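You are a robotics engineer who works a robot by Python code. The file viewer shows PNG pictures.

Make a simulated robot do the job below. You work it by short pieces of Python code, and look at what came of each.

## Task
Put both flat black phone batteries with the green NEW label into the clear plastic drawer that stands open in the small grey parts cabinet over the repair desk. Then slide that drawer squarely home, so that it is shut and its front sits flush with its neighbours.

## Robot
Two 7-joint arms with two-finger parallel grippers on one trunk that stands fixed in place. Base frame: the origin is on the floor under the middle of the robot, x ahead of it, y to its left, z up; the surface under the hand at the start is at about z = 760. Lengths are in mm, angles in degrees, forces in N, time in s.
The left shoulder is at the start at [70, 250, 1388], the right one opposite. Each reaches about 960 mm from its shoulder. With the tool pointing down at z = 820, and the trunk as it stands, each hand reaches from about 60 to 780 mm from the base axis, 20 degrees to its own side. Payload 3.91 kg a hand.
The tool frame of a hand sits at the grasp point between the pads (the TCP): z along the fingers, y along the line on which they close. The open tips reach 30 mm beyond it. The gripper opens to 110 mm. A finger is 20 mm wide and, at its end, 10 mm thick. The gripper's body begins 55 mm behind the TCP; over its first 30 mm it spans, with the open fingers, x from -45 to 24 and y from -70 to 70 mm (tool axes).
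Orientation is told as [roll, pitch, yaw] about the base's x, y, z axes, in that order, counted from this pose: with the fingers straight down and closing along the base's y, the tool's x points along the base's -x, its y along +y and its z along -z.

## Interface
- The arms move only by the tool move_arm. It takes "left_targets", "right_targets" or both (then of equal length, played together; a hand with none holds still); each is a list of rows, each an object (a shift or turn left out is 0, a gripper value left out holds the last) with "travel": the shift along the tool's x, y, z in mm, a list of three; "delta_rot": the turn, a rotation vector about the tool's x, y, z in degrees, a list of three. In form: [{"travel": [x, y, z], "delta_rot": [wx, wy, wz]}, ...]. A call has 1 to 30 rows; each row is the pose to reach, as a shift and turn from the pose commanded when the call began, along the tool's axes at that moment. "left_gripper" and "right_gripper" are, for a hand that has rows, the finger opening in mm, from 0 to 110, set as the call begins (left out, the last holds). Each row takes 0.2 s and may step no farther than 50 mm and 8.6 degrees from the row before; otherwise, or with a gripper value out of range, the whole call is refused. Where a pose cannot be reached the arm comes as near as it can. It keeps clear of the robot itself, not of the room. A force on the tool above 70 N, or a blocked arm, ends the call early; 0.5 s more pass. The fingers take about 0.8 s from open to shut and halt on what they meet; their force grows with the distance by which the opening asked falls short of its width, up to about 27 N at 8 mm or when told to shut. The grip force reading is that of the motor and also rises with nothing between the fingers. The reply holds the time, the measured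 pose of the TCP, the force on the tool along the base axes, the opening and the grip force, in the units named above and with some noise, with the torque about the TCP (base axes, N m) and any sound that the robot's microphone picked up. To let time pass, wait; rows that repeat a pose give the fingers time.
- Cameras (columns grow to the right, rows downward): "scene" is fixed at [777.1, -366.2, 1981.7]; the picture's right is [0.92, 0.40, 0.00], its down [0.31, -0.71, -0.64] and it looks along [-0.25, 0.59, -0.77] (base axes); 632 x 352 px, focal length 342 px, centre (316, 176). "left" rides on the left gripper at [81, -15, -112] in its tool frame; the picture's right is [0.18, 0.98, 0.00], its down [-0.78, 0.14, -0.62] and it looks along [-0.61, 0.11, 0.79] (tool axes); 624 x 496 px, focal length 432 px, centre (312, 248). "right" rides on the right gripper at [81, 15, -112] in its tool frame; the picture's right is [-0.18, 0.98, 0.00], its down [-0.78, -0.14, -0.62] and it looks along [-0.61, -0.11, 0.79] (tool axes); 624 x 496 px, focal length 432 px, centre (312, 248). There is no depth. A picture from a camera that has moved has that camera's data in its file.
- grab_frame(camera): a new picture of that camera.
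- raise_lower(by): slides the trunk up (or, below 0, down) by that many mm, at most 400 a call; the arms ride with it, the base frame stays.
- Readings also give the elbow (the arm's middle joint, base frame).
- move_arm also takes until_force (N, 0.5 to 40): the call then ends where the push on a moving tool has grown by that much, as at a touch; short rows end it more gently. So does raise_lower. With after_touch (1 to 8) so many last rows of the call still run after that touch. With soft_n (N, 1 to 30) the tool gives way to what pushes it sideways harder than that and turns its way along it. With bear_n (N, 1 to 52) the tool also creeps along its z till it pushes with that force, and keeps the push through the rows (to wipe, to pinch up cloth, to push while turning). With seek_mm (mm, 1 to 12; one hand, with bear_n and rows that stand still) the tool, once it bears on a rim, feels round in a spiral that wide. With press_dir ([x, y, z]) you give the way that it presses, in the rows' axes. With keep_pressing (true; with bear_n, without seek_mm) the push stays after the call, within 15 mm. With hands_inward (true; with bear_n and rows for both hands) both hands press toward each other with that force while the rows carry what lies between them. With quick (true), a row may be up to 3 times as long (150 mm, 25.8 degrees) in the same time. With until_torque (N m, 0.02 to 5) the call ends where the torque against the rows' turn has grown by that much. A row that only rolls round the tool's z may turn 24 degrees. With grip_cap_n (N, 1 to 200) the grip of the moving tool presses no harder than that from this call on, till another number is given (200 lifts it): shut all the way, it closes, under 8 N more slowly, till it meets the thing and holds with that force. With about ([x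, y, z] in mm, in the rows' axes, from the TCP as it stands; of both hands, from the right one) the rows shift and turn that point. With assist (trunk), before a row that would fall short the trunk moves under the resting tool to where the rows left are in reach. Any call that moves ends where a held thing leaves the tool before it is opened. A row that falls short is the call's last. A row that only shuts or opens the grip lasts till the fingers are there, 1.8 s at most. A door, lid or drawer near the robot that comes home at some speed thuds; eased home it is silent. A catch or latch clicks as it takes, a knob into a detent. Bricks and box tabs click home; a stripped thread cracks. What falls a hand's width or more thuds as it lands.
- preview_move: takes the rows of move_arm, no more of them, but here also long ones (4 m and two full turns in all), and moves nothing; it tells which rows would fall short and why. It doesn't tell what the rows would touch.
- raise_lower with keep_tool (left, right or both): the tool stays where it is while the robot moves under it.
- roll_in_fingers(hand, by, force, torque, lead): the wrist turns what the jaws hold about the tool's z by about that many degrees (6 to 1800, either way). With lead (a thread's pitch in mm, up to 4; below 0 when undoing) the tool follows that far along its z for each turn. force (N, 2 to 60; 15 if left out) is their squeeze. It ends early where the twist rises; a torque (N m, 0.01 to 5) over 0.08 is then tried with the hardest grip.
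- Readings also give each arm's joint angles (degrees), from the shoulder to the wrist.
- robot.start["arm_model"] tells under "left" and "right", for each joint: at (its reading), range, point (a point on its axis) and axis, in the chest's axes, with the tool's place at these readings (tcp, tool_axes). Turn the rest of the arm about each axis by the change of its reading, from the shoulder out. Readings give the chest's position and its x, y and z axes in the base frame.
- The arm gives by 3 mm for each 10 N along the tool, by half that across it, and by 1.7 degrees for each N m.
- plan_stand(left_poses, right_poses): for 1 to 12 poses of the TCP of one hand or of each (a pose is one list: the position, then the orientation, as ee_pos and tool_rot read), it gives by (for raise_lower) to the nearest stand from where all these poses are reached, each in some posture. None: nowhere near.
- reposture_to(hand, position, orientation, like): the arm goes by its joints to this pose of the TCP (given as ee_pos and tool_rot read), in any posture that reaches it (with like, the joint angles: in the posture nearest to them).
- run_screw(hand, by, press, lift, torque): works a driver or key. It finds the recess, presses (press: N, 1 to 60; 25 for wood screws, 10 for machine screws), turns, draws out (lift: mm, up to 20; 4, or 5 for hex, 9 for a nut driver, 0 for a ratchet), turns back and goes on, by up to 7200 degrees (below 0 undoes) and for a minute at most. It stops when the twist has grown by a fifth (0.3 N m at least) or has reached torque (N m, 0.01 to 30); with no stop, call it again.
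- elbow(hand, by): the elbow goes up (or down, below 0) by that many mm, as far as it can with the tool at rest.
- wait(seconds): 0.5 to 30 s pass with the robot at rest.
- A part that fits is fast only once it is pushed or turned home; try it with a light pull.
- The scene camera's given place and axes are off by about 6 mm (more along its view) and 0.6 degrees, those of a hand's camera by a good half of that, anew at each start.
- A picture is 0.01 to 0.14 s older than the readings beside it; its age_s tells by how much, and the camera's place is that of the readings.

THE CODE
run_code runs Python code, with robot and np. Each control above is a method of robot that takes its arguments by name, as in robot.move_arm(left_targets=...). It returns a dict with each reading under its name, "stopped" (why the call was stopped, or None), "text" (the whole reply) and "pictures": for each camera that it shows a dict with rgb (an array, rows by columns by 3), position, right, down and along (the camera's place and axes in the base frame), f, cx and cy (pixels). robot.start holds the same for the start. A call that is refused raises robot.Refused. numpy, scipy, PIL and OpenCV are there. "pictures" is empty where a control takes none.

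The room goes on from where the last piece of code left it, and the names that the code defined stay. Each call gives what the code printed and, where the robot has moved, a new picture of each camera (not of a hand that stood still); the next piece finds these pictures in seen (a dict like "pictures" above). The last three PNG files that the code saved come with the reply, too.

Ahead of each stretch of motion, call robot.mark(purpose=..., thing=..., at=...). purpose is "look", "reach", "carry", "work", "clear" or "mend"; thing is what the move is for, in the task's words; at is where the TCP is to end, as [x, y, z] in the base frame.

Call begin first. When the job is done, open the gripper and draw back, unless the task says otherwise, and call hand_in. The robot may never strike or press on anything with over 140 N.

Request:
begin()

```text
The code runs in /workdir/runs/start0.
time: 0.0
left_ee_pos: [599.5, 250.4, 1505.9]
left_tool_rot: [-0.1, 0.1, 0.0]
left_contact_force: [0.1, 0.4, 0.7]
left_moment: [0.0, 0.0, 0.01]
left_grip_width: 110.1
left_gripper_force: 0.1
left_joint angles: [121.9, 39.0, -91.8, 81.7, -67.3, 111.1, -133.4]
left_elbow: [347.5, 485.1, 1560.3]
right_ee_pos: [423.9, 7.6, 1506.1]
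right_tool_rot: [0.0, 0.0, 0.1]
right_contact_force: [-0.3, 1.0, -0.5]
right_moment: [0.0, 0.01, -0.01]
right_grip_width: 110.0
right_gripper_force: 0.1
right_joint angles: [111.1, 13.8, -65.2, 99.0, -62.9, 114.1, -84.3]
right_elbow: [431.4, -330.3, 1538.5]
trunk travel left (down, up): [-823.0, 117.0]
chest position: [5.3, 2.8, 1388.6]
chest axes: [[1.0, -0.0002, -0.004], [0.0002, 1.0, -0.0009], [0.004, 0.0009, 1.0]]
at 0 s; pictures: scene, right, left
```

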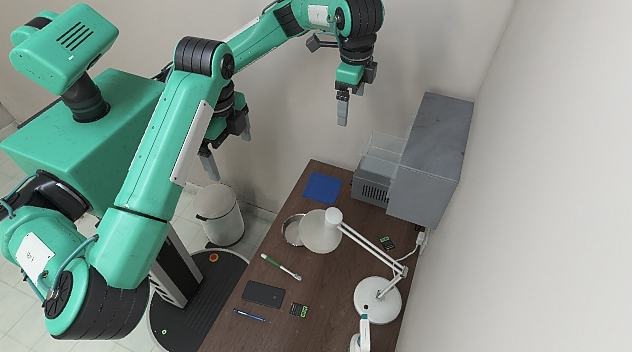

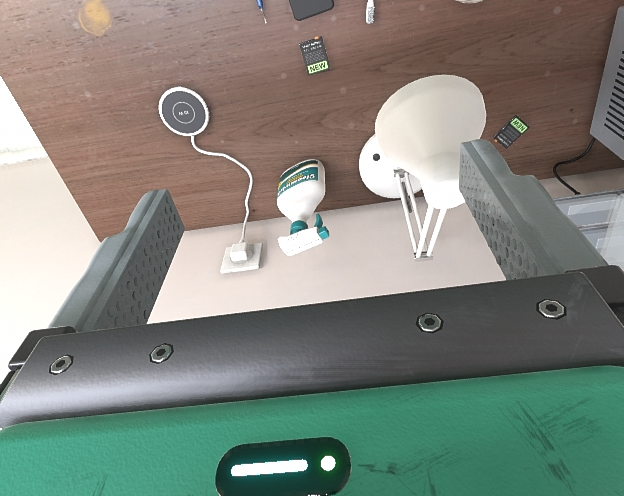

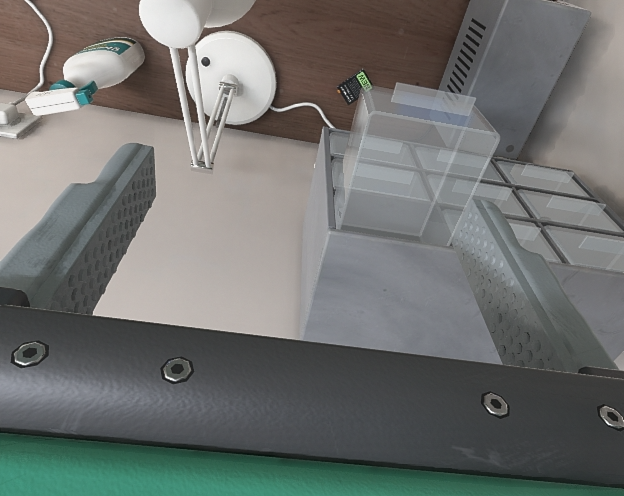

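```python
from PIL import Image
import json
P=robot.start['pictures']
for k,v in P.items():
    print(k,{a:(np.round(b,3).tolist() if a!='rgb' else b.shape) for a,b in v.items()})
print({k:v for k,v in robot.start.items() if k not in('pictures',)})
def crop(p,box,s,name):
    im=Image.fromarray(p['rgb'] if isinstance(p,dict) else p).crop(box)
    im=im.resize((int(im.width*s),int(im.height*s)),Image.LANCZOS); im.save(name)
crop(P['scene'],(200,70,500,352),4,'a.png')
crop(P['left'],(280,40,624,340),3.5,'b.png')
crop(P['right'],(200,0,624,280),3,'c.png')
```

```text
scene {'position': [777.1, -366.2, 1981.7], 'right': [0.918, 0.398, 0.0], 'down': [0.306, -0.706, -0.639], 'along': [-0.254, 0.586, -0.769], 'f': 341.9, 'cx': 316.0, 'cy': 176.0, 'age_s': 0.111, 'rgb': (352, 632, 3)}
right {'position': [344.2, 24.7, 1615.4], 'right': [0.178, 0.984, -0.001], 'down': [0.776, -0.14, 0.615], 'along': [0.605, -0.11, -0.788], 'f': 431.7, 'cx': 312.0, 'cy': 248.0, 'age_s': 0.047, 'rgb': (496, 624, 3)}
left {'position': [519.7, 236.5, 1618.8], 'right': [-0.179, 0.984, -0.002], 'down': [0.776, 0.142, 0.614], 'along': [0.605, 0.109, -0.789], 'f': 431.7, 'cx': 312.0, 'cy': 248.0, 'age_s': 0.027, 'rgb': (496, 624, 3)}
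{'stopped': None, 'text': 'time: 0.0\nleft_ee_pos: [599.5, 250.4, 1505.9]\nleft_tool_rot: [-0.1, 0.1, 0.0]\nleft_contact_force: [0.1, 0.4, 0.7]\nleft_moment: [0.0, 0.0, 0.01]\nleft_grip_width: 110.1\nleft_gripper_force: 0.1\nleft_joint angles: [121.9, 39.0, -91.8, 81.7, -67.3, 111.1, -133.4]\nleft_elbow: [347.5, 485.1, 1560.3]\nright_ee_pos: [423.9, 7.6, 1506.1]\nright_tool_rot: [0.0, 0.0, 0.1]\nright_contact_force: [-0.3, 1.0, -0.5]\nright_moment: [0.0, 0.01, -0.01]\nright_grip_width: 110.0\nright_gripper_force: 0.1\nright_joint angles: [111.1, 13.8, -65.2, 99.0, -62.9, 114.1, -84.3]\nright_elbow: [431.4, -330.3, 1538.5]\ntrunk travel left (down, up): [-823.0, 117.0]\nchest position: [5.3, 2.8, 1388.6]\nchest axes: [[1.0, -0.0002, -0.004], [0.0002, 1.0, -0.0009], [0.004, 0.0009, 1.0]]', 'time': 0.0, 'left_ee_pos': [599.5, 250.4, 1505.9], 'left_tool_rot': [-0.1, 0.1, 0.0], 'left_contact_force': [0.1, 0.4, 0.7], 'left_moment': [0.0, 0.0, 0.01], 'left_grip_width': 110.1, 'left_gripper_force': 0.1, 'left_joint angles': [121.9, 39.0, -91.8, 81.7, -67.3, 111.1, -133.4], 'left_elbow': [347.5, 485.1, 1560.3], 'right_ee_pos': [423.9, 7.6, 1506.1], 'right_tool_rot': [0.0, 0.0, 0.1], 'right_contact_force': [-0.3, 1.0, -0.5], 'right_moment': [0.0, 0.01, -0.01], 'right_grip_width': 110.0, 'right_gripper_force': 0.1, 'right_joint angles': [111.1, 13.8, -65.2, 99.0, -62.9, 114.1, -84.3], 'right_elbow': [431.4, -330.3, 1538.5], 'trunk travel left (down, up)': [-823.0, 117.0], 'chest position': [5.3, 2.8, 1388.6], 'chest axes': [[1.0, -0.0002, -0.004], [0.0002, 1.0, -0.0009], [0.004, 0.0009, 1.0]], 'arm_model': {'left': {'at': [121.89, 38.97, -91.82, 81.66, -67.29, 111.07, -133.44], 'range': [[-66.0, 170.0], [-23.0, 147.0], [-147.0, 147.0], [2.0, 144.0], [-164.0, 164.0], [-115.0, 115.0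], [-172.0, 172.0]], 'point': [[64.4, 173.1, 0.8], [64.4, 248.7, 0.8], [143.4, 324.2, 50.5], [338.8, 484.6, 172.5], [425.9, 419.1, 222.8], [586.6, 248.5, 314.3], [587.0, 248.6, 259.3]], 'axis': [[0.0, -1.0, -0.0009], [-0.5317, -0.0008, 0.847], [-0.6585, -0.6286, -0.4139], [0.5145, 0.0255, -0.8571], [-0.6391, 0.6779, -0.3634], [0.7261, 0.6876, 0.0058], [-0.0071, -0.0009, 1.0]], 'slides': [False, False, False, False, False, False, False], 'tcp': [588.0, 248.7, 124.3], 'tool_axes': [[-1.0, -0.0001, -0.0071], [-0.0001, 1.0, 0.0009], [0.0071, 0.0009, -1.0]]}, 'right': {'at': [111.15, 13.77, -65.21, 98.96, -62.88, 114.12, -84.32], 'range': [[-66.0, 170.0], [-23.0, 147.0], [-147.0, 147.0], [2.0, 144.0], [-164.0, 164.0], [-115.0, 115.0], [-172.0, 172.0]], 'point': [[64.4, -175.7, 0.4], [64.4, -251.3, 0.4], [172.9, -279.9, 42.8], [427.1, -328.9, 151.3], [434.1, -223.4, 208.2], [410.7, 4.9, 311.2], [411.1, 5.0, 256.2]], 'axis': [[0.0, -1.0, -0.0009], [0.3645, 0.0008, -0.9312], [0.9044, -0.2383, 0.3539], [-0.4239, -0.4081, 0.8086], [-0.0932, 0.9077, 0.4092], [-0.9951, -0.0987, -0.0077], [0.0076, 0.0013, -1.0]], 'slides': [False, False, False, False, False, False, False], 'tcp': [412.1, 5.2, 121.2], 'tool_axes': [[-1.0, 0.0002, -0.0076], [0.0001, 1.0, 0.0013], [0.0076, 0.0013, -1.0]]}}}
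at 0 s; pictures: a.png, b.png, c.png
```

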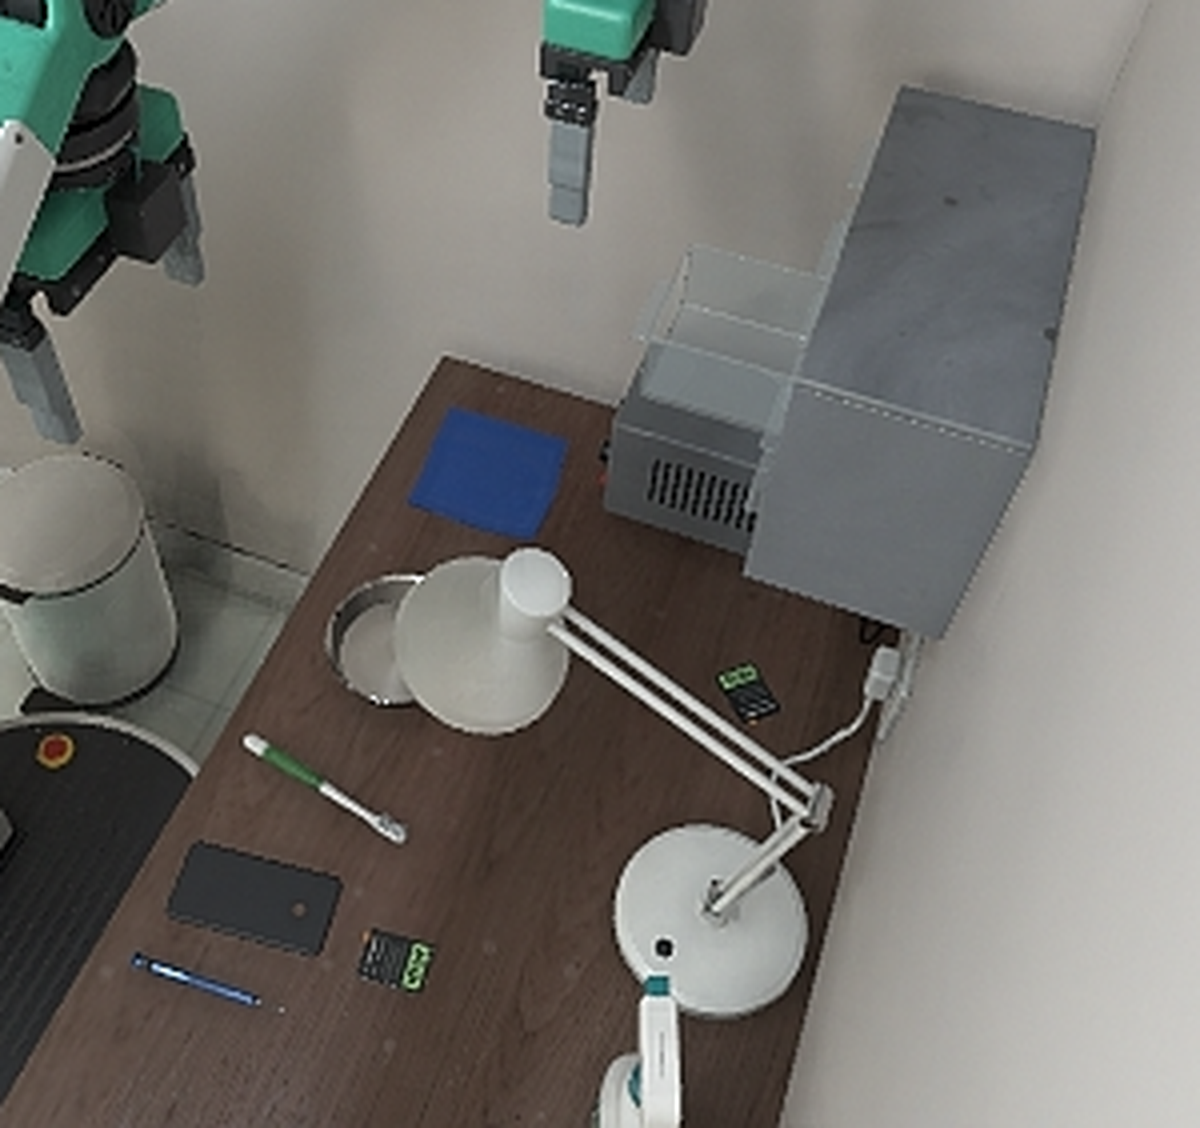

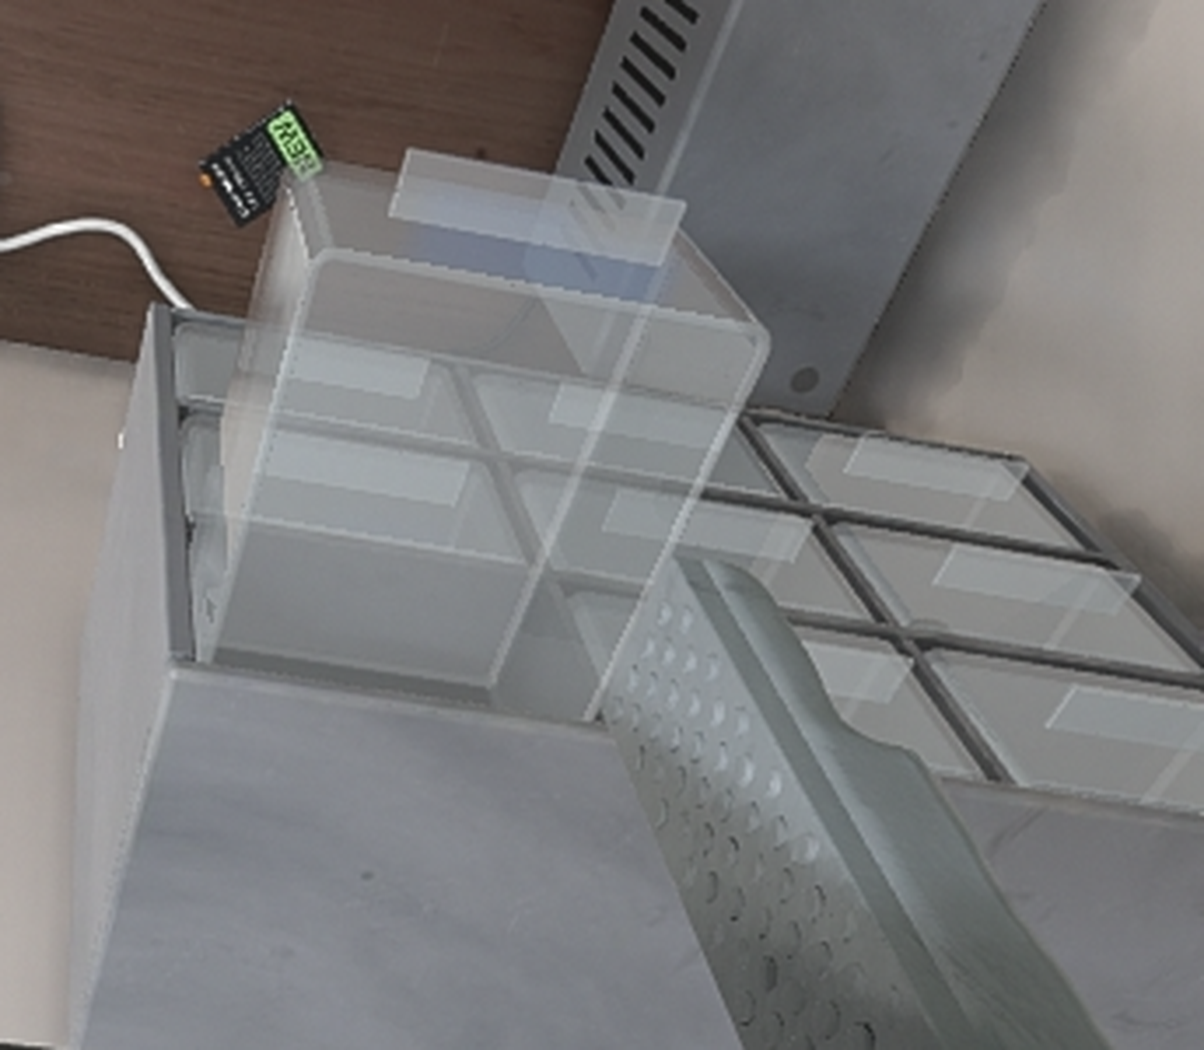

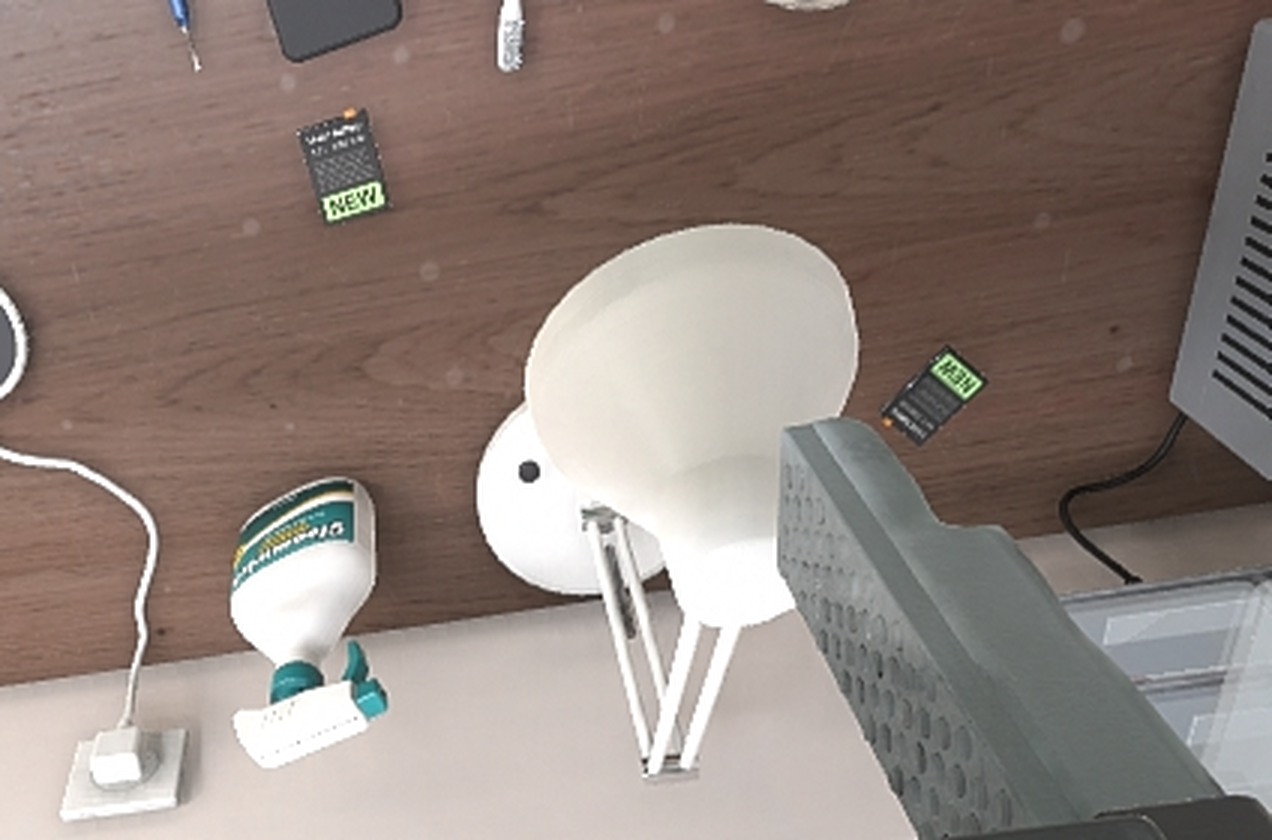

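```python
from scipy.spatial.transform import Rotation as Rot, Slerp
from PIL import ImageDraw
A=lambda x:np.array(x,float)
def ray(p,u,v):
    d=A(p['along'])+A(p['right'])*(u-p['cx'])/p['f']+A(p['down'])*(v-p['cy'])/p['f']
    return A(p['position']),d/np.linalg.norm(d)
def onpl(p,u,v,val,ax=2):
    o,d=ray(p,u,v); return o+d*(val-o[ax])/d[ax]
def tri(*obs):
    M=np.zeros((3,3));b=np.zeros(3);rs=[]
    for p,u,v in obs:
        o,d=ray(p,u,v);Q=np.eye(3)-np.outer(d,d);M+=Q;b+=Q@o;rs.append((o,Q))
    x=np.linalg.solve(M,b)
    return np.round(x,1),[round(float(np.linalg.norm(Q@(x-o))),1) for o,Q in rs]
def proj(p,X):
    d=A(X)-A(p['position']);z=d@A(p['along'])
    return np.array([p['cx']+p['f']*(d@A(p['right']))/z,p['cy']+p['f']*(d@A(p['down']))/z])
S,L,R=P['scene'],P['left'],P['right']
s=lambda u,v:(S,200+u/4,70+v/4)
l=lambda u,v:(L,280+u/3.5,40+v/3.5)
r=lambda u,v:(R,200+u/3,v/3)
print('bat1',tri(s(397,960),r(344,166)))
print('bat2',tri(s(749,692),r(934,395),l(264,163)), tri(r(934,395),l(264,163)))
print('cab top front near corner',tri(s(797,378),l(172,668)))
print('cab bottom front near',tri(s(746,573),l(152,305)))
print('drawer front top near',tri(s(650,340),l(318,255)))
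print('drawer front top far',tri(s(692,247),l(770,328)))
print('lamp top',tri(s(536,581),r(735,580),(L,163,20)))
print('lamp elbow',tri(s(820,808),r(670,770),(L,202,168)))
print('lamp button',tri(s(664,947),r(529,471),(L,205,62)))
for nm,pts in dict(b1=[(297,130),(365,109),(387,207),(325,225)],b2=[(948,346),(988,378),(920,444),(881,411)]).items():
    print(nm,[np.round(onpl(*r(*q),765)) for q in pts])
print([np.round(onpl(*l(*q),765)) for q in [(288,100),(326,160),(240,226),(198,166)]])
```

```text
bat1 (array([558.8, -10.5, 735.7]), [1.2, 1.2])
bat2 (array([773.6, 367.4, 752. ]), [3.3, 3.8, 1.8]) (array([768.1, 364.9, 767.7]), [1.1, 1.1])
cab top front near corner (array([ 742. ,  290.1, 1293. ]), [4.8, 4.8])
cab bottom front near (array([ 743.6,  291.3, 1051.6]), [2.1, 2.1])
drawer front top near (array([ 635.6,  304.1, 1270.3]), [4.4, 4.4])
drawer front top far (array([ 633.6,  415.8, 1266.7]), [6.2, 6.2])
lamp top (array([ 616.6,  123.7, 1198. ]), [1.7, 3.2, 2.7])
lamp elbow (array([ 848.1,  128.4, 1030.3]), [1.4, 2.9, 2.2])
lamp button (array([772.7,  81.5, 774.6]), [1.7, 3.9, 2.6])
b1 [array([527., -33., 765.]), array([523.,  10., 765.]), array([581.,  14., 765.]), array([585., -26., 765.])]
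b2 [array([736., 371., 765.]), array([764., 400., 765.]), array([806., 359., 765.]), array([776., 330., 765.])]
[array([733., 371., 765.]), array([760., 399., 765.]), array([805., 361., 765.]), array([776., 330., 765.])]
at 0 s; pictures: none, as the robot has not moved
```

```python
def avg(cam,n=6):
    fr=[robot.grab_frame(camera=cam)['pictures'][cam] for _ in range(n)]
    p=dict(fr[-1]); p['rgb']=np.clip(np.mean([f['rgb'].astype(float) for f in fr],0)+.5,0,255).astype(np.uint8)
    return p
S=avg('scene');L=avg('left');R=avg('right')
for v in (S,L,R): print({a:(np.round(b,4).tolist() if a!='rgb' else b.shape) for a,b in v.items()})
crop(S,(340,80,490,260),7,'a.png')
crop(S,(170,0,400,190),5,'b.png')
crop(L,(0,0,340,200),4,'c.png')
```

```text
{'position': [777.1, -366.2, 1981.7], 'right': [0.9175, 0.3978, 0.0], 'down': [0.306, -0.7057, -0.639], 'along': [-0.2542, 0.5863, -0.7692], 'f': 341.9, 'cx': 316.0, 'cy': 176.0, 'age_s': 0.111, 'rgb': (352, 632, 3)}
{'position': [519.7, 236.5, 1618.8], 'right': [-0.1788, 0.9839, -0.0015], 'down': [0.7762, 0.1419, 0.6143], 'along': [0.6046, 0.1086, -0.7891], 'f': 431.7, 'cx': 312.0, 'cy': 248.0, 'age_s': 0.027, 'rgb': (496, 624, 3)}
{'position': [344.2, 24.7, 1615.4], 'right': [0.1776, 0.9841, -0.0006], 'down': [0.7759, -0.1396, 0.6153], 'along': [0.6054, -0.1098, -0.7883], 'f': 431.7, 'cx': 312.0, 'cy': 248.0, 'age_s': 0.047, 'rgb': (496, 624, 3)}
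at 0 s; pictures: a.png, b.png, c.png
```

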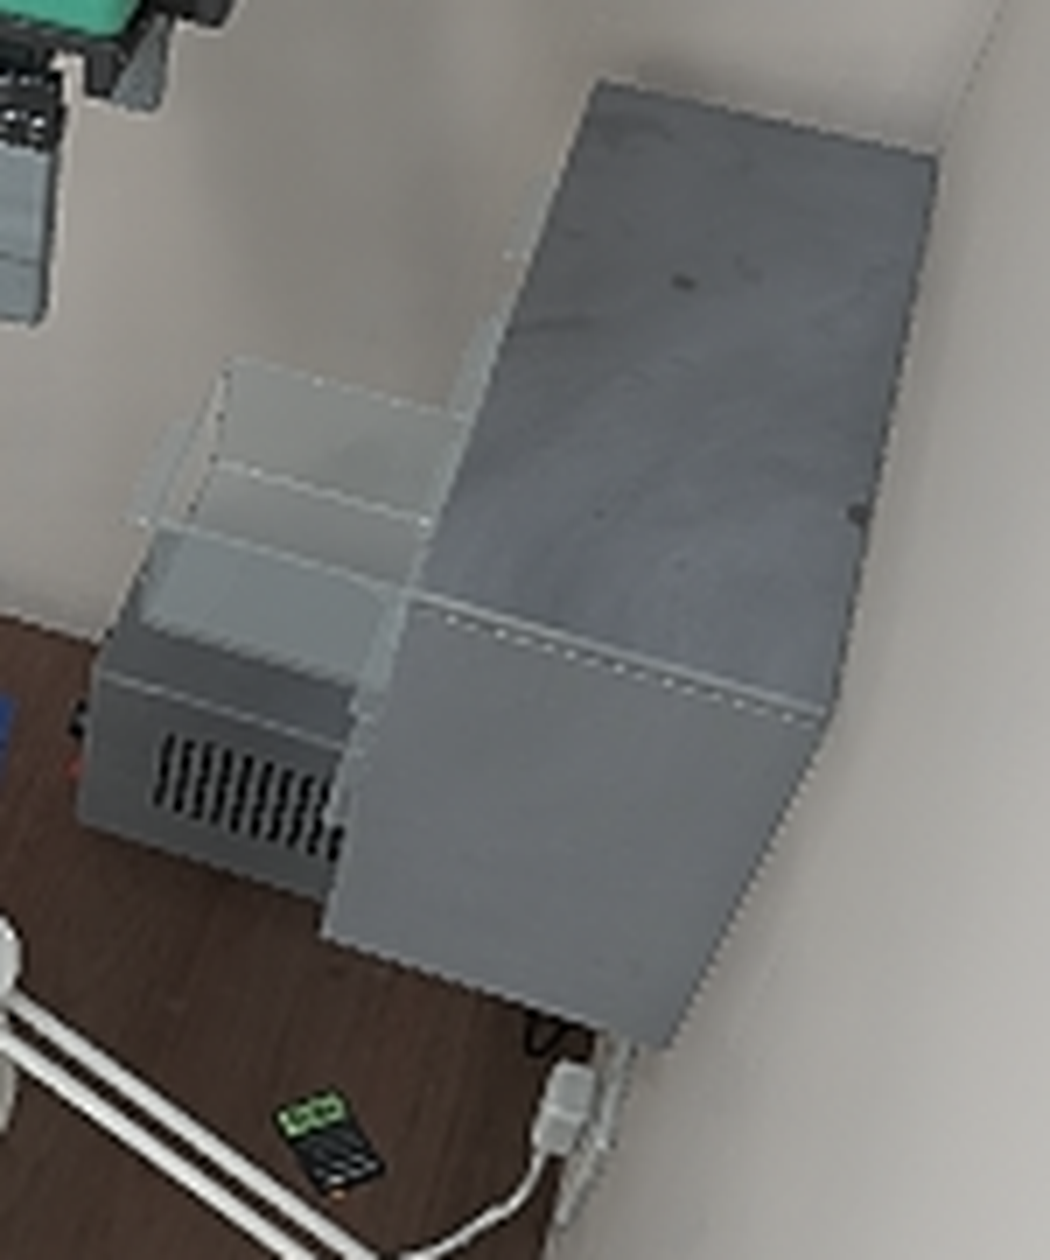

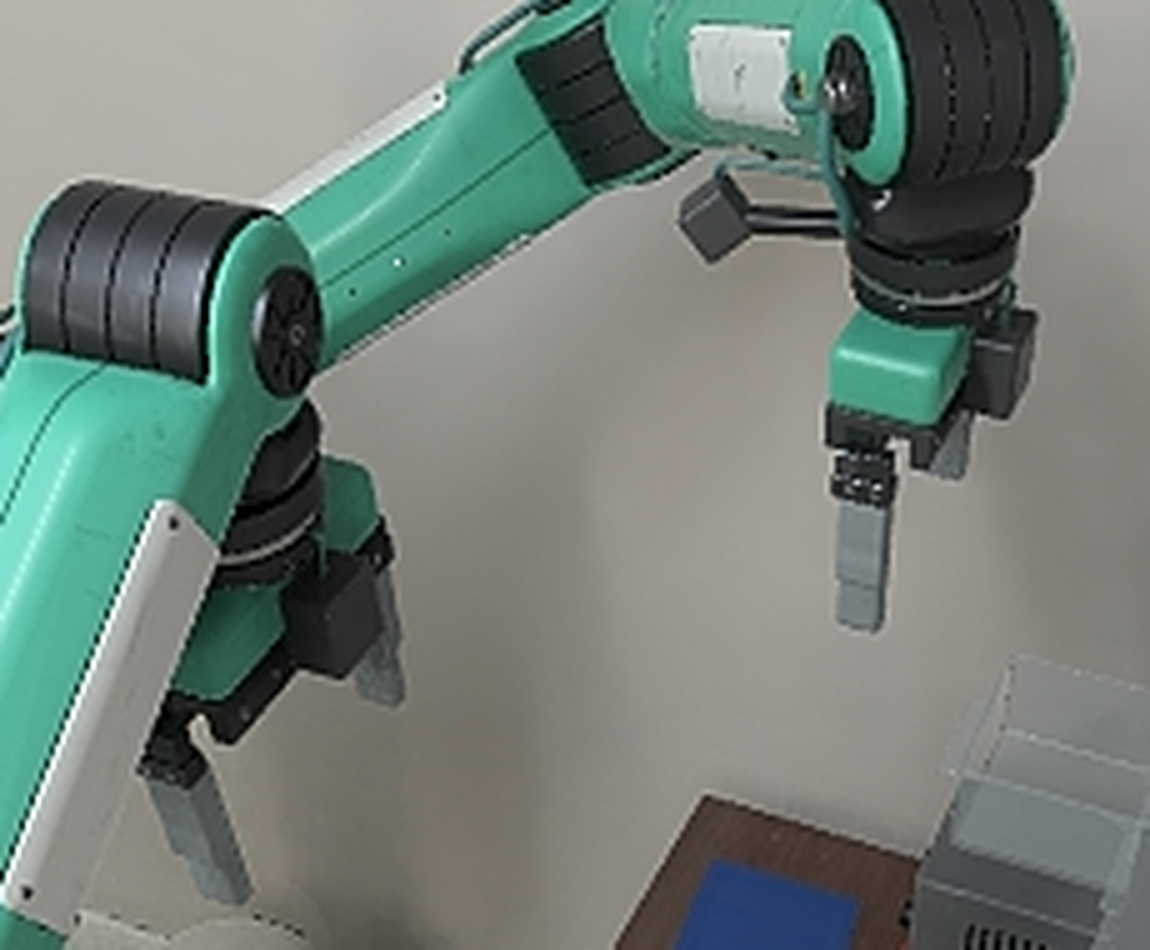

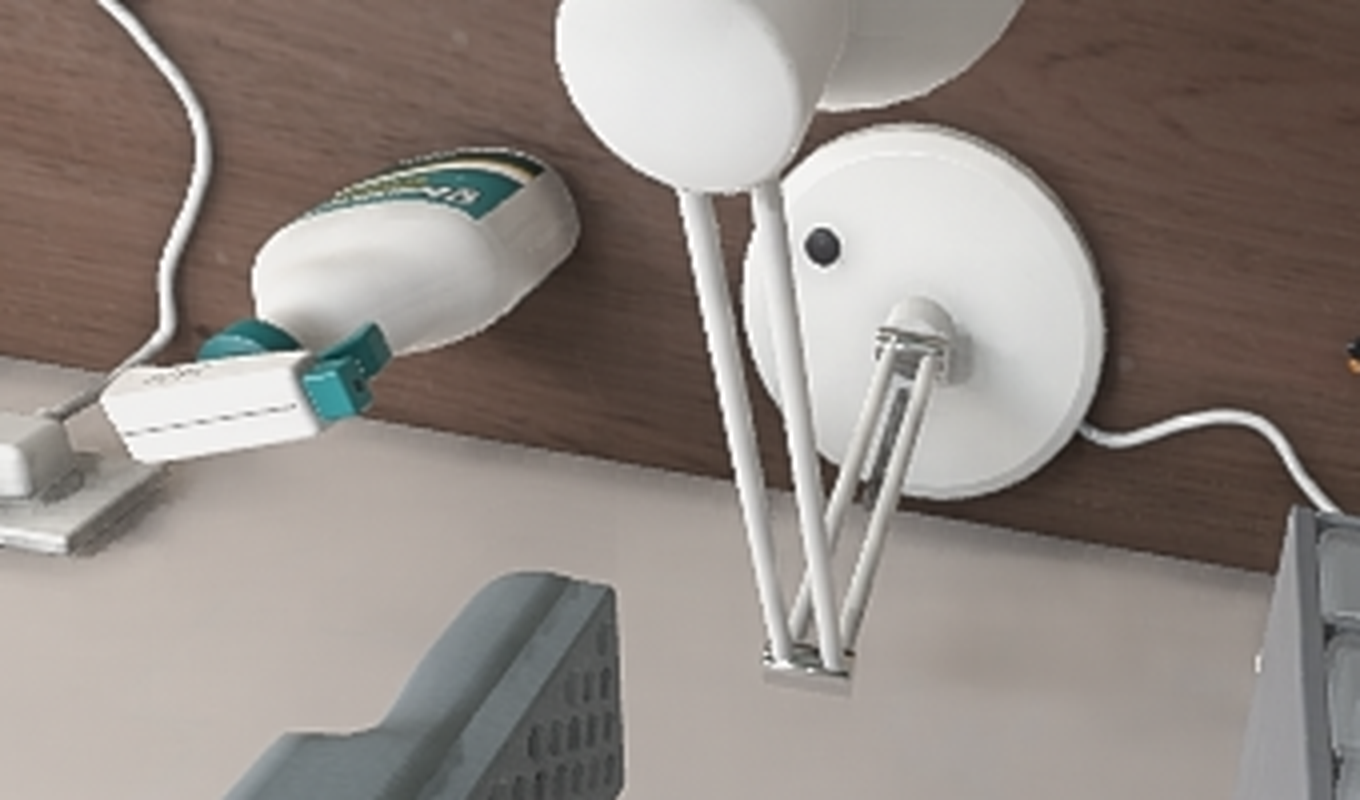

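```python
s7=lambda u,v:(S,340+u/7,80+v/7)
print('cab top',[np.round(onpl(*s7(*q),1290)) for q in [(412,588),(598,82),(938,156),(828,712)]])
print('psu bottom near',np.round(onpl(*s7(78,820),755)), 'top near',np.round(onpl(*s7(100,672),onpl(*s7(78,820),755)[1],1)))
print('psu from right',np.round(onpl(*r(1170,405),755)),np.round(onpl(*r(1255,25),755)))
print('desk corner',np.round(onpl(*s(445,355),755)),np.round(onpl(*s(0,1105),755)),np.round(onpl(*s(782,1125),755)))
print('dish',np.round(onpl(*s(400,640),780)),'phone',[np.round(onpl(*s(*q),763)) for q in [(202,842),(343,878),(318,955),(167,915)]])
print('brush',np.round(onpl(*s(250,740),763)),np.round(onpl(*s(403,838),763)),'driver',np.round(onpl(*s(283,1010),760)))
print('shade rim centre',tri(s(482,645),r(692,372)))
print('spray head',tri(s(657,985),r(372,697),(L,336/4,392/4)))
R0=np.diag([-1.,1,-1])
def rpy2R(rpy): return Rot.from_euler('xyz',rpy,degrees=True).as_matrix()@R0
def R2rpy(M): return Rot.from_matrix(M@R0.T).as_euler('xyz',degrees=True)
def rows_from(p0,M0,poses):
    return [dict(travel=(M0.T@(A(p)-p0)).tolist(),delta_rot=Rot.from_matrix(M0.T@M).as_rotvec(degrees=True).tolist()) for p,M in poses]
st=robot.start
pl,Ml=A(st['left_ee_pos']),rpy2R(st['left_tool_rot'])
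pr,Mr=A(st['right_ee_pos']),rpy2R(st['right_tool_rot'])
o=robot.preview_move(left_targets=rows_from(pl,Ml,[([450,330,1200],R0),([500,350,900],R0)]))
print(o)
o=robot.preview_move(right_targets=rows_from(pr,Mr,[([690,360,1350],R0),([690,360,1240],R0)]))
print(o)
print(robot.plan_stand(right_poses=[[690,360,1240,0,0,0]]))
print(robot.plan_stand(left_poses=[[690,360,1240,0,0,0],[555,-10,790,0,0,0],[770,365,790,0,-25,-45]]))
```

```text
cab top [array([ 738.,  289., 1290.]), array([ 736.,  638., 1290.]), array([ 891.,  644., 1290.]), array([ 895.,  290., 1290.])]
psu bottom near [563. 519. 755.] top near [565. 519. 902.]
psu from right [812. 532. 755.] [573. 532. 755.]
desk corner [307. 660. 755.] [ 311. -253.  755.] [907. -12. 755.]
dish [433. 264. 780.] phone [array([352.,   6., 763.]), array([487.,  27., 763.]), array([498., -43., 763.]), array([358., -65., 763.])]
brush [342. 114. 763.] [521.  83. 763.] driver [491. -95. 760.]
shade rim centre (array([ 580. ,  131.4, 1081.6]), [4.8, 4.8])
spray head (array([ 776.5,  -35.9, 1017.4]), [1.4, 4.1, 3.6])
{'stopped': None, 'text': 'every row is in reach', 'every row is in reach': '', 'pictures': {}}
{'stopped': None, 'text': 'right hand would fall short: row 1, 2 (row 1: the arm would meet the other arm; short by 258.0 mm and 0.0 degrees; no clear posture reaches the last pose from here; with assist the robot looks for a place from which the rows are in reach)', 'right hand would fall short': 'row 1, 2 (row 1: the arm would meet the other arm; short by 258.0 mm and 0.0 degrees; no clear posture reaches the last pose from here; with assist the robot looks for a place from which the rows are in reach)', 'pictures': {}}
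{'stopped': None, 'text': 'by: None', 'by': None, 'pictures': {}}
{'stopped': None, 'text': 'by: -200.0', 'by': -200.0, 'pictures': {}}
at 0 s; pictures: scene
```

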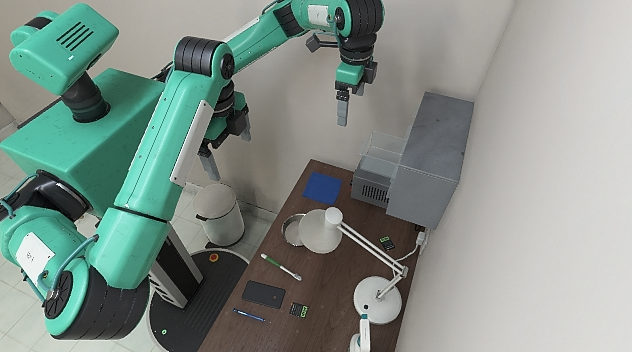

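```python
AM=robot.start['arm_model']
def fk(q,ch,hand='left',cax=None):
    m=AM[hand]; Rm=np.eye(3) if cax is None else A(cax).T; t=A(ch).copy(); pts=[];axs=[]
    for i in range(7):
        p=A(m['point'][i]);a=A(m['axis'][i]);a/=np.linalg.norm(a)
        pts.append(Rm@p+t);axs.append(Rm@a)
        Ri=Rot.from_rotvec(a*np.radians(q[i]-m['at'][i])).as_matrix()
        t=t+Rm@(p-Ri@p);Rm=Rm@Ri
    return Rm@A(m['tcp'])+t,Rm@A(m['tool_axes']).T,A(pts),A(axs)
ch0=A(st['chest position']);CAX=st['chest axes']
for h in('left','right'):
    p,M,pts,axs=fk(st[h+'_joint angles'],ch0,h,CAX);print(p.round(1),R2rpy(M).round(2),pts.round(0).tolist())
im=Image.fromarray(S['rgb']).crop((0,0,420,352)).resize((1260,1056),Image.LANCZOS);d=ImageDraw.Draw(im)
for h in('left','right'):
    p,M,pts,axs=fk(st[h+'_joint angles'],ch0,h,CAX)
    for j,rad,hw in((5,36,42),(3,55,55)):
        a=axs[j];u=np.cross(a,[0,0,1.]);u/=np.linalg.norm(u);v=np.cross(a,u)
        for sg in(-1,1):
            d.line([tuple(3*proj(S,pts[j]+sg*hw*a+rad*(np.cos(t)*u+np.sin(t)*v))) for t in np.linspace(0,6.3,40)],fill='red')
    d.line([tuple(3*proj(S,x)) for x in list(pts[[1,3,5]])+[p]],fill='yellow')
    for y in(-60,60):
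        d.line([tuple(3*proj(S,p+M@A(x))) for x in[(-10,y,-55),(-10,y,30),(10,y,30),(10,y,-55)]],fill='red')
im.save('a.png')
crop(L,(90,120,190,230),9,'b.png');crop(L,(440,180,540,290),9,'c.png')
```

```text
[ 593.6  251.7 1510.4] [ 0.02 -0.19  0.02] [[70.0, 176.0, 1389.0], [70.0, 251.0, 1389.0], [149.0, 327.0, 1438.0], [345.0, 488.0, 1559.0], [432.0, 422.0, 1609.0], [593.0, 252.0, 1700.0], [593.0, 252.0, 1645.0]]
[ 418.     7.9 1507.8] [ 0.05 -0.19 -0.04] [[70.0, -173.0, 1389.0], [70.0, -249.0, 1389.0], [178.0, -277.0, 1431.0], [433.0, -326.0, 1538.0], [440.0, -221.0, 1595.0], [417.0, 8.0, 1698.0], [418.0, 8.0, 1643.0]]
at 0 s; pictures: a.png, b.png, c.png
```

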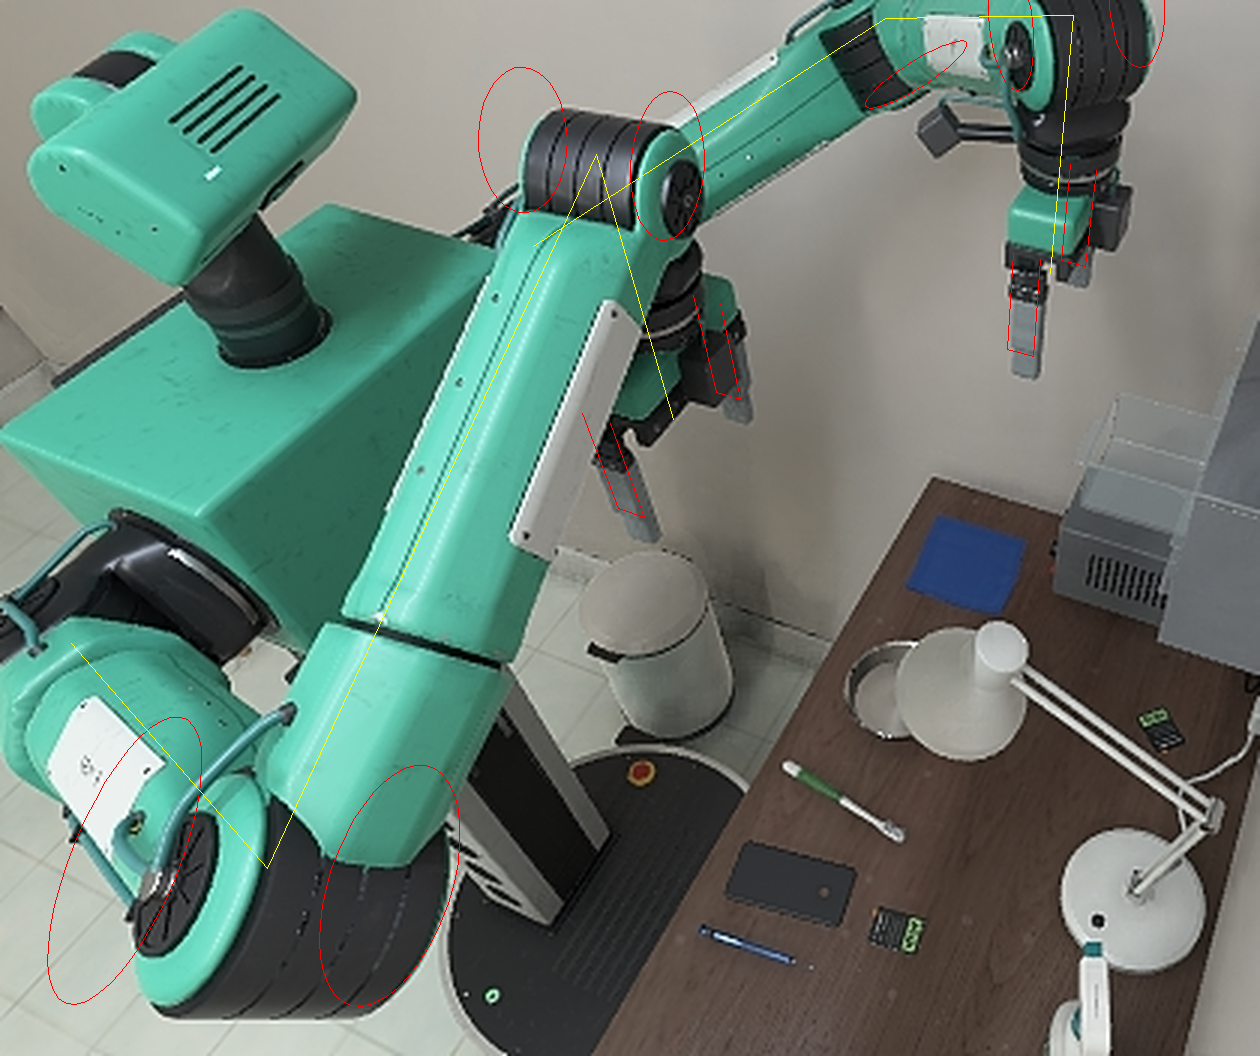

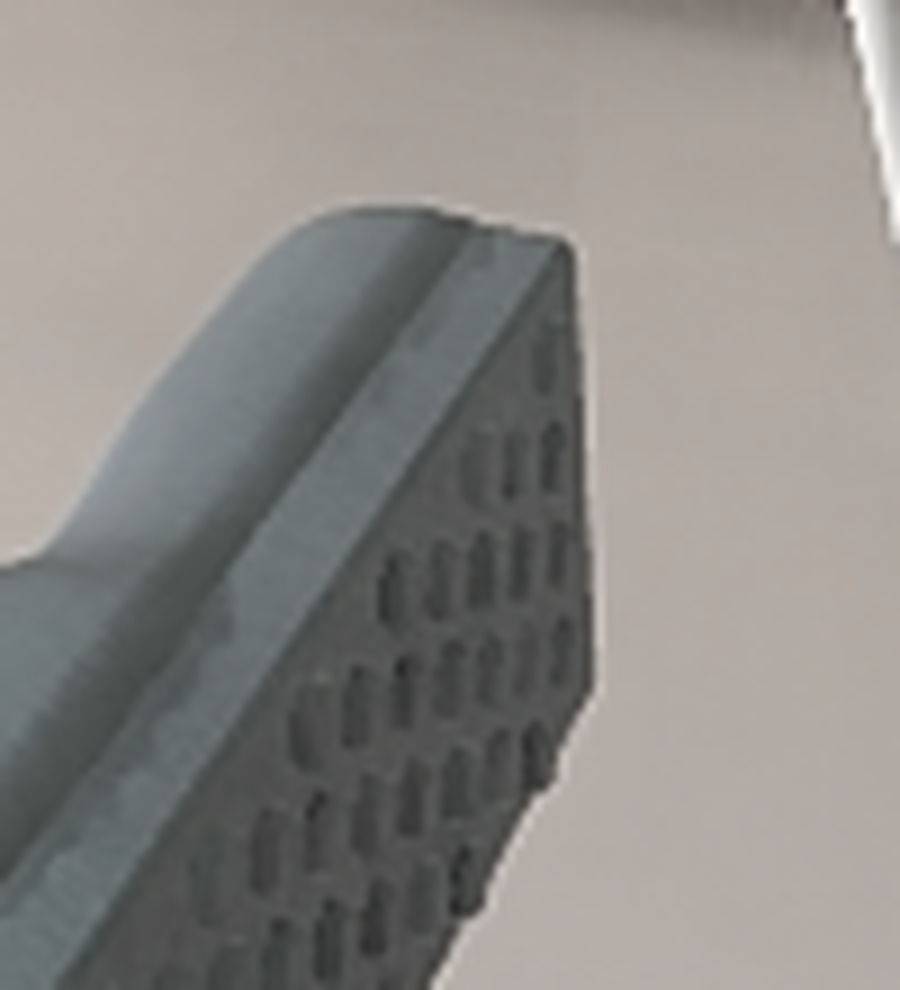

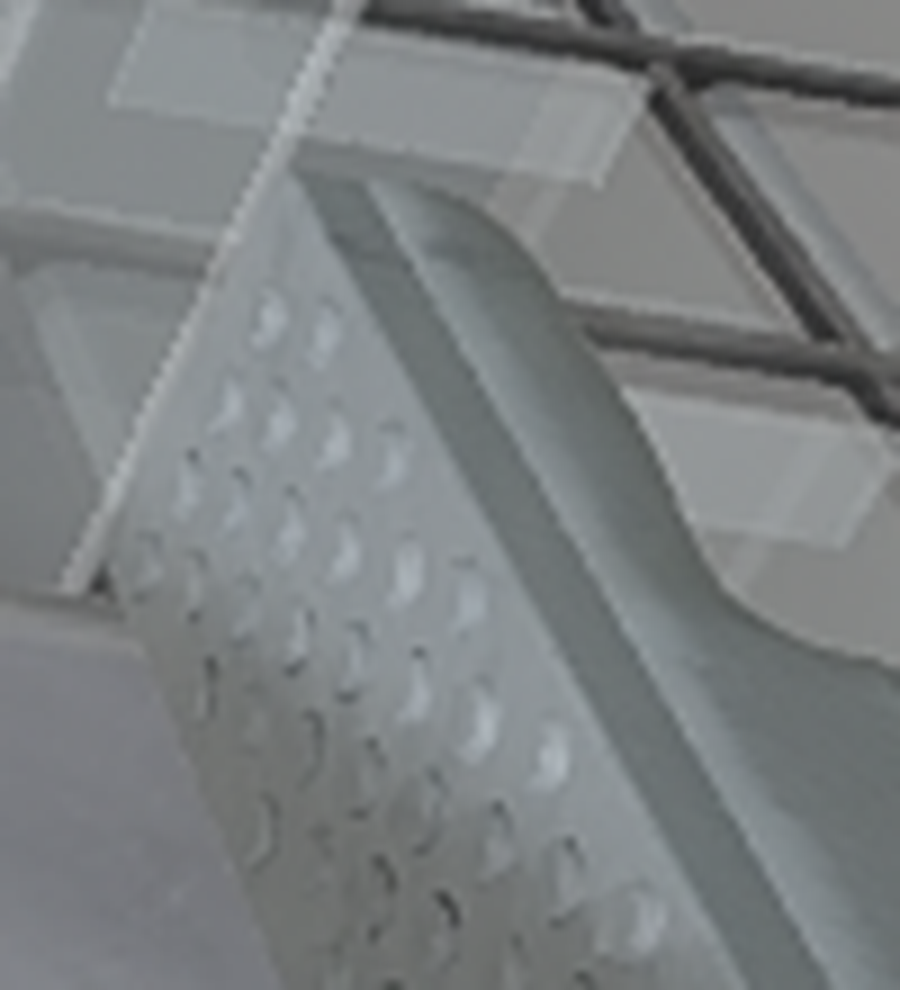

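```python
from scipy.optimize import least_squares
S['cam']='scene';L['cam']='left';R['cam']='right'
CORR={c:np.zeros(6) for c in('scene','left','right')}
def cor(p,c=None):
    c=CORR[p['cam']] if c is None else c
    B=np.array([p['right'],p['down'],p['along']]).T
    B2=B@Rot.from_rotvec(c[3:],degrees=True).as_matrix()
    q=dict(p);q.update(position=A(p['position'])+B@c[:3],right=B2[:,0],down=B2[:,1],along=B2[:,2]);return q
KN=[(L,153.1,146.4,pl+Ml@A((10,-55,30)),1.5),(L,156.3,197.2,pl+Ml@A((-10,-55,30)),1.5),(L,472.8,198.7,pl+Ml@A((10,55,30)),1.5),(L,451.4,242.2,pl+Ml@A((-10,55,30)),1.5),
(R,461,142.7,pr+Mr@A((10,55,30)),2),(R,459.7,190,pr+Mr@A((-10,55,30)),2),(R,168,190,pr+Mr@A((10,-55,30)),2),(R,185,229,pr+Mr@A((-10,-55,30)),2),
(S,341.8,126,pl+Ml@A((0,-64,29)),.8),(S,359.4,95.6,pl+Ml@A((0,55,30)),.8),(S,215.6,180.6,pr+Mr@A((0,-64,29)),.8),(S,246.4,141,pr+Mr@A((0,55,30)),.8)]
for p,u,v,X,w in KN: print(p['cam'],(A((u,v))-proj(p,X)).round(1))
l4=lambda u,v:(L,u/4,v/4)
OBS=dict(b1=[s(397,960),r(344,167)],b2=[s7(330,1143),r(934,395),l(263,163)],b2tab=[s7(338,1195),r(888,423),l(207,180)],b1tab=[s(366,937),r(350,114)],
 button=[s(664,947),r(529,471),l4(823,246)],cabT=[s7(408,594),l(170,668)],cabB=[s7(320,935),l(152,305)],
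 drN=[s7(155,522),l(314,250)],drF=[s7(230,355),l(773,326)],lamptop=[s(536,581),r(735,580),l4(680,75)],spray=[s(657,985),r(372,697),l4(334,390)],plug=[(R,239,254),l4(-5,455)])
ZEQ=['b1','b2']
def BA(verbose=True,extra=None):
    names=list(OBS);cams=list(CORR)
    x0=np.concatenate([CORR[c] for c in cams]+[tri(*[(cor(p),u,v) for p,u,v in OBS[n]])[0] for n in names])
    def f(x):
        C={c:x[6*i:6*i+6] for i,c in enumerate(cams)};X={n:x[18+3*i:21+3*i] for i,n in enumerate(names)};res=[];cache={}
        def cc(p):
            if id(p) not in cache: cache[id(p)]=cor(p,C[p['cam']])
            return cache[id(p)]
        res+=list(C['scene']/A([5,5,10,.5,.5,.5]))+list(C['left']/A([2.5,2.5,4,.3,.3,.3]))+list(C['right']/A([2.5,2.5,4,.3,.3,.3]))
        for p,u,v,Y,w in KN: res+=list((proj(cc(p),Y)-(u,v))/w)
        for n in names:
            for p,u,v in OBS[n]: res+=list((proj(cc(p),X[n])-(u,v))/(2 if n in('lamptop','spray','plug') else .8))
        for n in ZEQ[1:]: res.append((X[n][2]-X[ZEQ[0]][2])/.5)
        if extra: res+=extra(X)
        return A(res)
    o=least_squares(f,x0,loss='soft_l1')
    for i,c in enumerate(cams):CORR[c]=o.x[6*i:6*i+6]
    X={n:o.x[18+3*i:21+3*i] for i,n in enumerate(names)}
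    if verbose:
        print({c:CORR[c].round(2).tolist() for c in cams},o.cost)
        for n in names: print(n,X[n].round(1),[float(np.linalg.norm(proj(cor(p),X[n])-(u,v)).round(1)) for p,u,v in OBS[n]])
        print([(A((u,v))-proj(cor(p),Y)).round(1).tolist() for p,u,v,Y,w in KN])
    return X
X=BA()
```

```text
left [-7.5 11.6]
left [-6.1 12.7]
left [13.4 14.3]
left [11.1 15. ]
right [3.7 2.8]
right [ 3.8 -0. ]
right [13.8 -0. ]
right [10.7 -4. ]
scene [0.2 5. ]
scene [0.4 4.2]
scene [3.7 6.8]
scene [2.3 6. ]
{'scene': [-3.2, -6.31, -9.01, 0.3, -0.01, 0.58], 'left': [-0.77, -5.96, 9.84, 0.1, -0.15, -0.05], 'right': [-2.63, 1.08, -5.11, 0.11, -0.09, -0.33]} 12.0412456607442
b1 [549.5 -13.8 764.6] [0.4, 0.2]
b2 [765.3 361.4 764.6] [0.3, 0.3, 0.5]
b2tab [779.3 331.8 767.1] [0.2, 0.2, 0.2]
b1tab [519.1  -5.3 767.3] [0.7, 0.3]
button [764.7  81.1 784.1] [0.1, 0.1, 0.1]
cabT [ 734.2  287.8 1300.7] [0.3, 0.1]
cabB [ 735.9  287.6 1065.7] [0.4, 0.1]
drN [ 629.4  298.2 1288.4] [0.2, 0.1]
drF [ 627.4  401.8 1289.8] [0.5, 0.1]
lamptop [ 613.6  126.8 1196.1] [2.4, 2.0, 0.9]
spray [ 769.8  -35.2 1022.5] [0.4, 0.7, 0.5]
plug [ 873.  -231.   908.9] [0.8, 0.6]
[[-0.7, 0.4], [0.1, -0.7], [0.4, 0.7], [0.1, -0.2], [-0.1, 0.5], [0.3, -0.7], [1.0, 0.9], [-0.5, -2.0], [-0.5, -0.0], [0.4, -0.7], [0.5, 0.7], [0.2, 0.1]]
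at 0 s; pictures: none, as the robot has not moved
```

```python
Sc,Lc,Rc=cor(S),cor(L),cor(R)
C=lambda t:(cor(t[0]),t[1],t[2])
print('shade rim centre',tri(C(s(482,645)),C(r(692,372))))
print('cab top',[np.round(onpl(*C(s7(*q)),1301)) for q in [(412,588),(598,82),(938,156),(828,712)]])
y_=onpl(*C(s7(78,820)),760);print('psu',y_.round(),onpl(*C(s7(100,672)),y_[1],1).round(),onpl(*C(r(1170,405)),760).round(),onpl(*C(r(1255,25)),760).round())
print('desk',[onpl(*C(s(*q)),760).round() for q in[(445,355),(612,408),(0,1105),(782,1125)]])
print('dish',np.round(onpl(*C(s(400,640)),785)),'phone',[np.round(onpl(*C(s(*q)),768)) for q in [(202,842),(343,878),(318,955),(167,915)]],[onpl(*C(r(*q)),768).round() for q in[(290,62),(402,22),(510,70),(197,68)]])
for nm,pts in dict(b1=[(297,130),(365,109),(387,207),(325,225)],b2=[(948,346),(988,378),(920,444),(881,411)]).items():
    print(nm,[np.round(onpl(*C(r(*q)),765)) for q in pts])
# lamp fit from silhouettes
def shade(c,a,r1=78,Lh=78,r2=28,Lt=122):
    a=a/np.linalg.norm(a);u=np.cross(a,[0,1.,0]);u/=np.linalg.norm(u);v=np.cross(a,u)
    return [[c+a*h+rr*(np.cos(t)*u+np.sin(t)*v) for t in np.linspace(0,2*np.pi,33)] for h,rr in[(0,r1),(Lh/3,r1-(r1-r2)*.2),(2*Lh/3,r1-(r1-r2)*.55),(Lh,r2),(Lt,r2)]]
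cs=tri(C(s(482,645)),C(r(692,372)))[0];rings=shade(cs,X['lamptop']-cs,Lt=np.linalg.norm(X['lamptop']-cs),Lh=70)
for p,box,sc,nm in((Sc,(260,180,420,340),6,'a.png'),(Rc,(340,50,540,280),4,'b.png')):
    crop(p,box,sc,nm);im=Image.open(nm);d=ImageDraw.Draw(im)
    for rg in rings:d.line([tuple(sc*(proj(p,x)-box[:2])) for x in rg],fill='red')
    im.save(nm)
```

```text
shade rim centre (array([ 572.7,  128.8, 1095.7]), [1.3, 1.3])
cab top [array([ 734.,  290., 1301.]), array([ 736.,  641., 1301.]), array([ 891.,  644., 1301.]), array([ 892.,  289., 1301.])]
psu [556. 528. 760.] [558. 528. 908.] [803. 526. 760.] [565. 525. 760.]
desk [array([298., 674., 760.]), array([515., 672., 760.]), array([ 295., -248.,  760.]), array([898., -10., 760.])]
dish [423. 272. 785.] phone [array([339.,  13., 768.]), array([475.,  33., 768.]), array([485., -38., 768.]), array([344., -59., 768.])] [array([485., -35., 768.]), array([476.,  33., 768.]), array([512.,  92., 768.]), array([479., -90., 768.])]
b1 [array([523., -38., 765.]), array([519.,   4., 765.]), array([577.,   9., 765.]), array([581., -32., 765.])]
b2 [array([731., 367., 765.]), array([759., 397., 765.]), array([801., 356., 765.]), array([771., 327., 765.])]
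at 0 s; pictures: a.png, b.png
```

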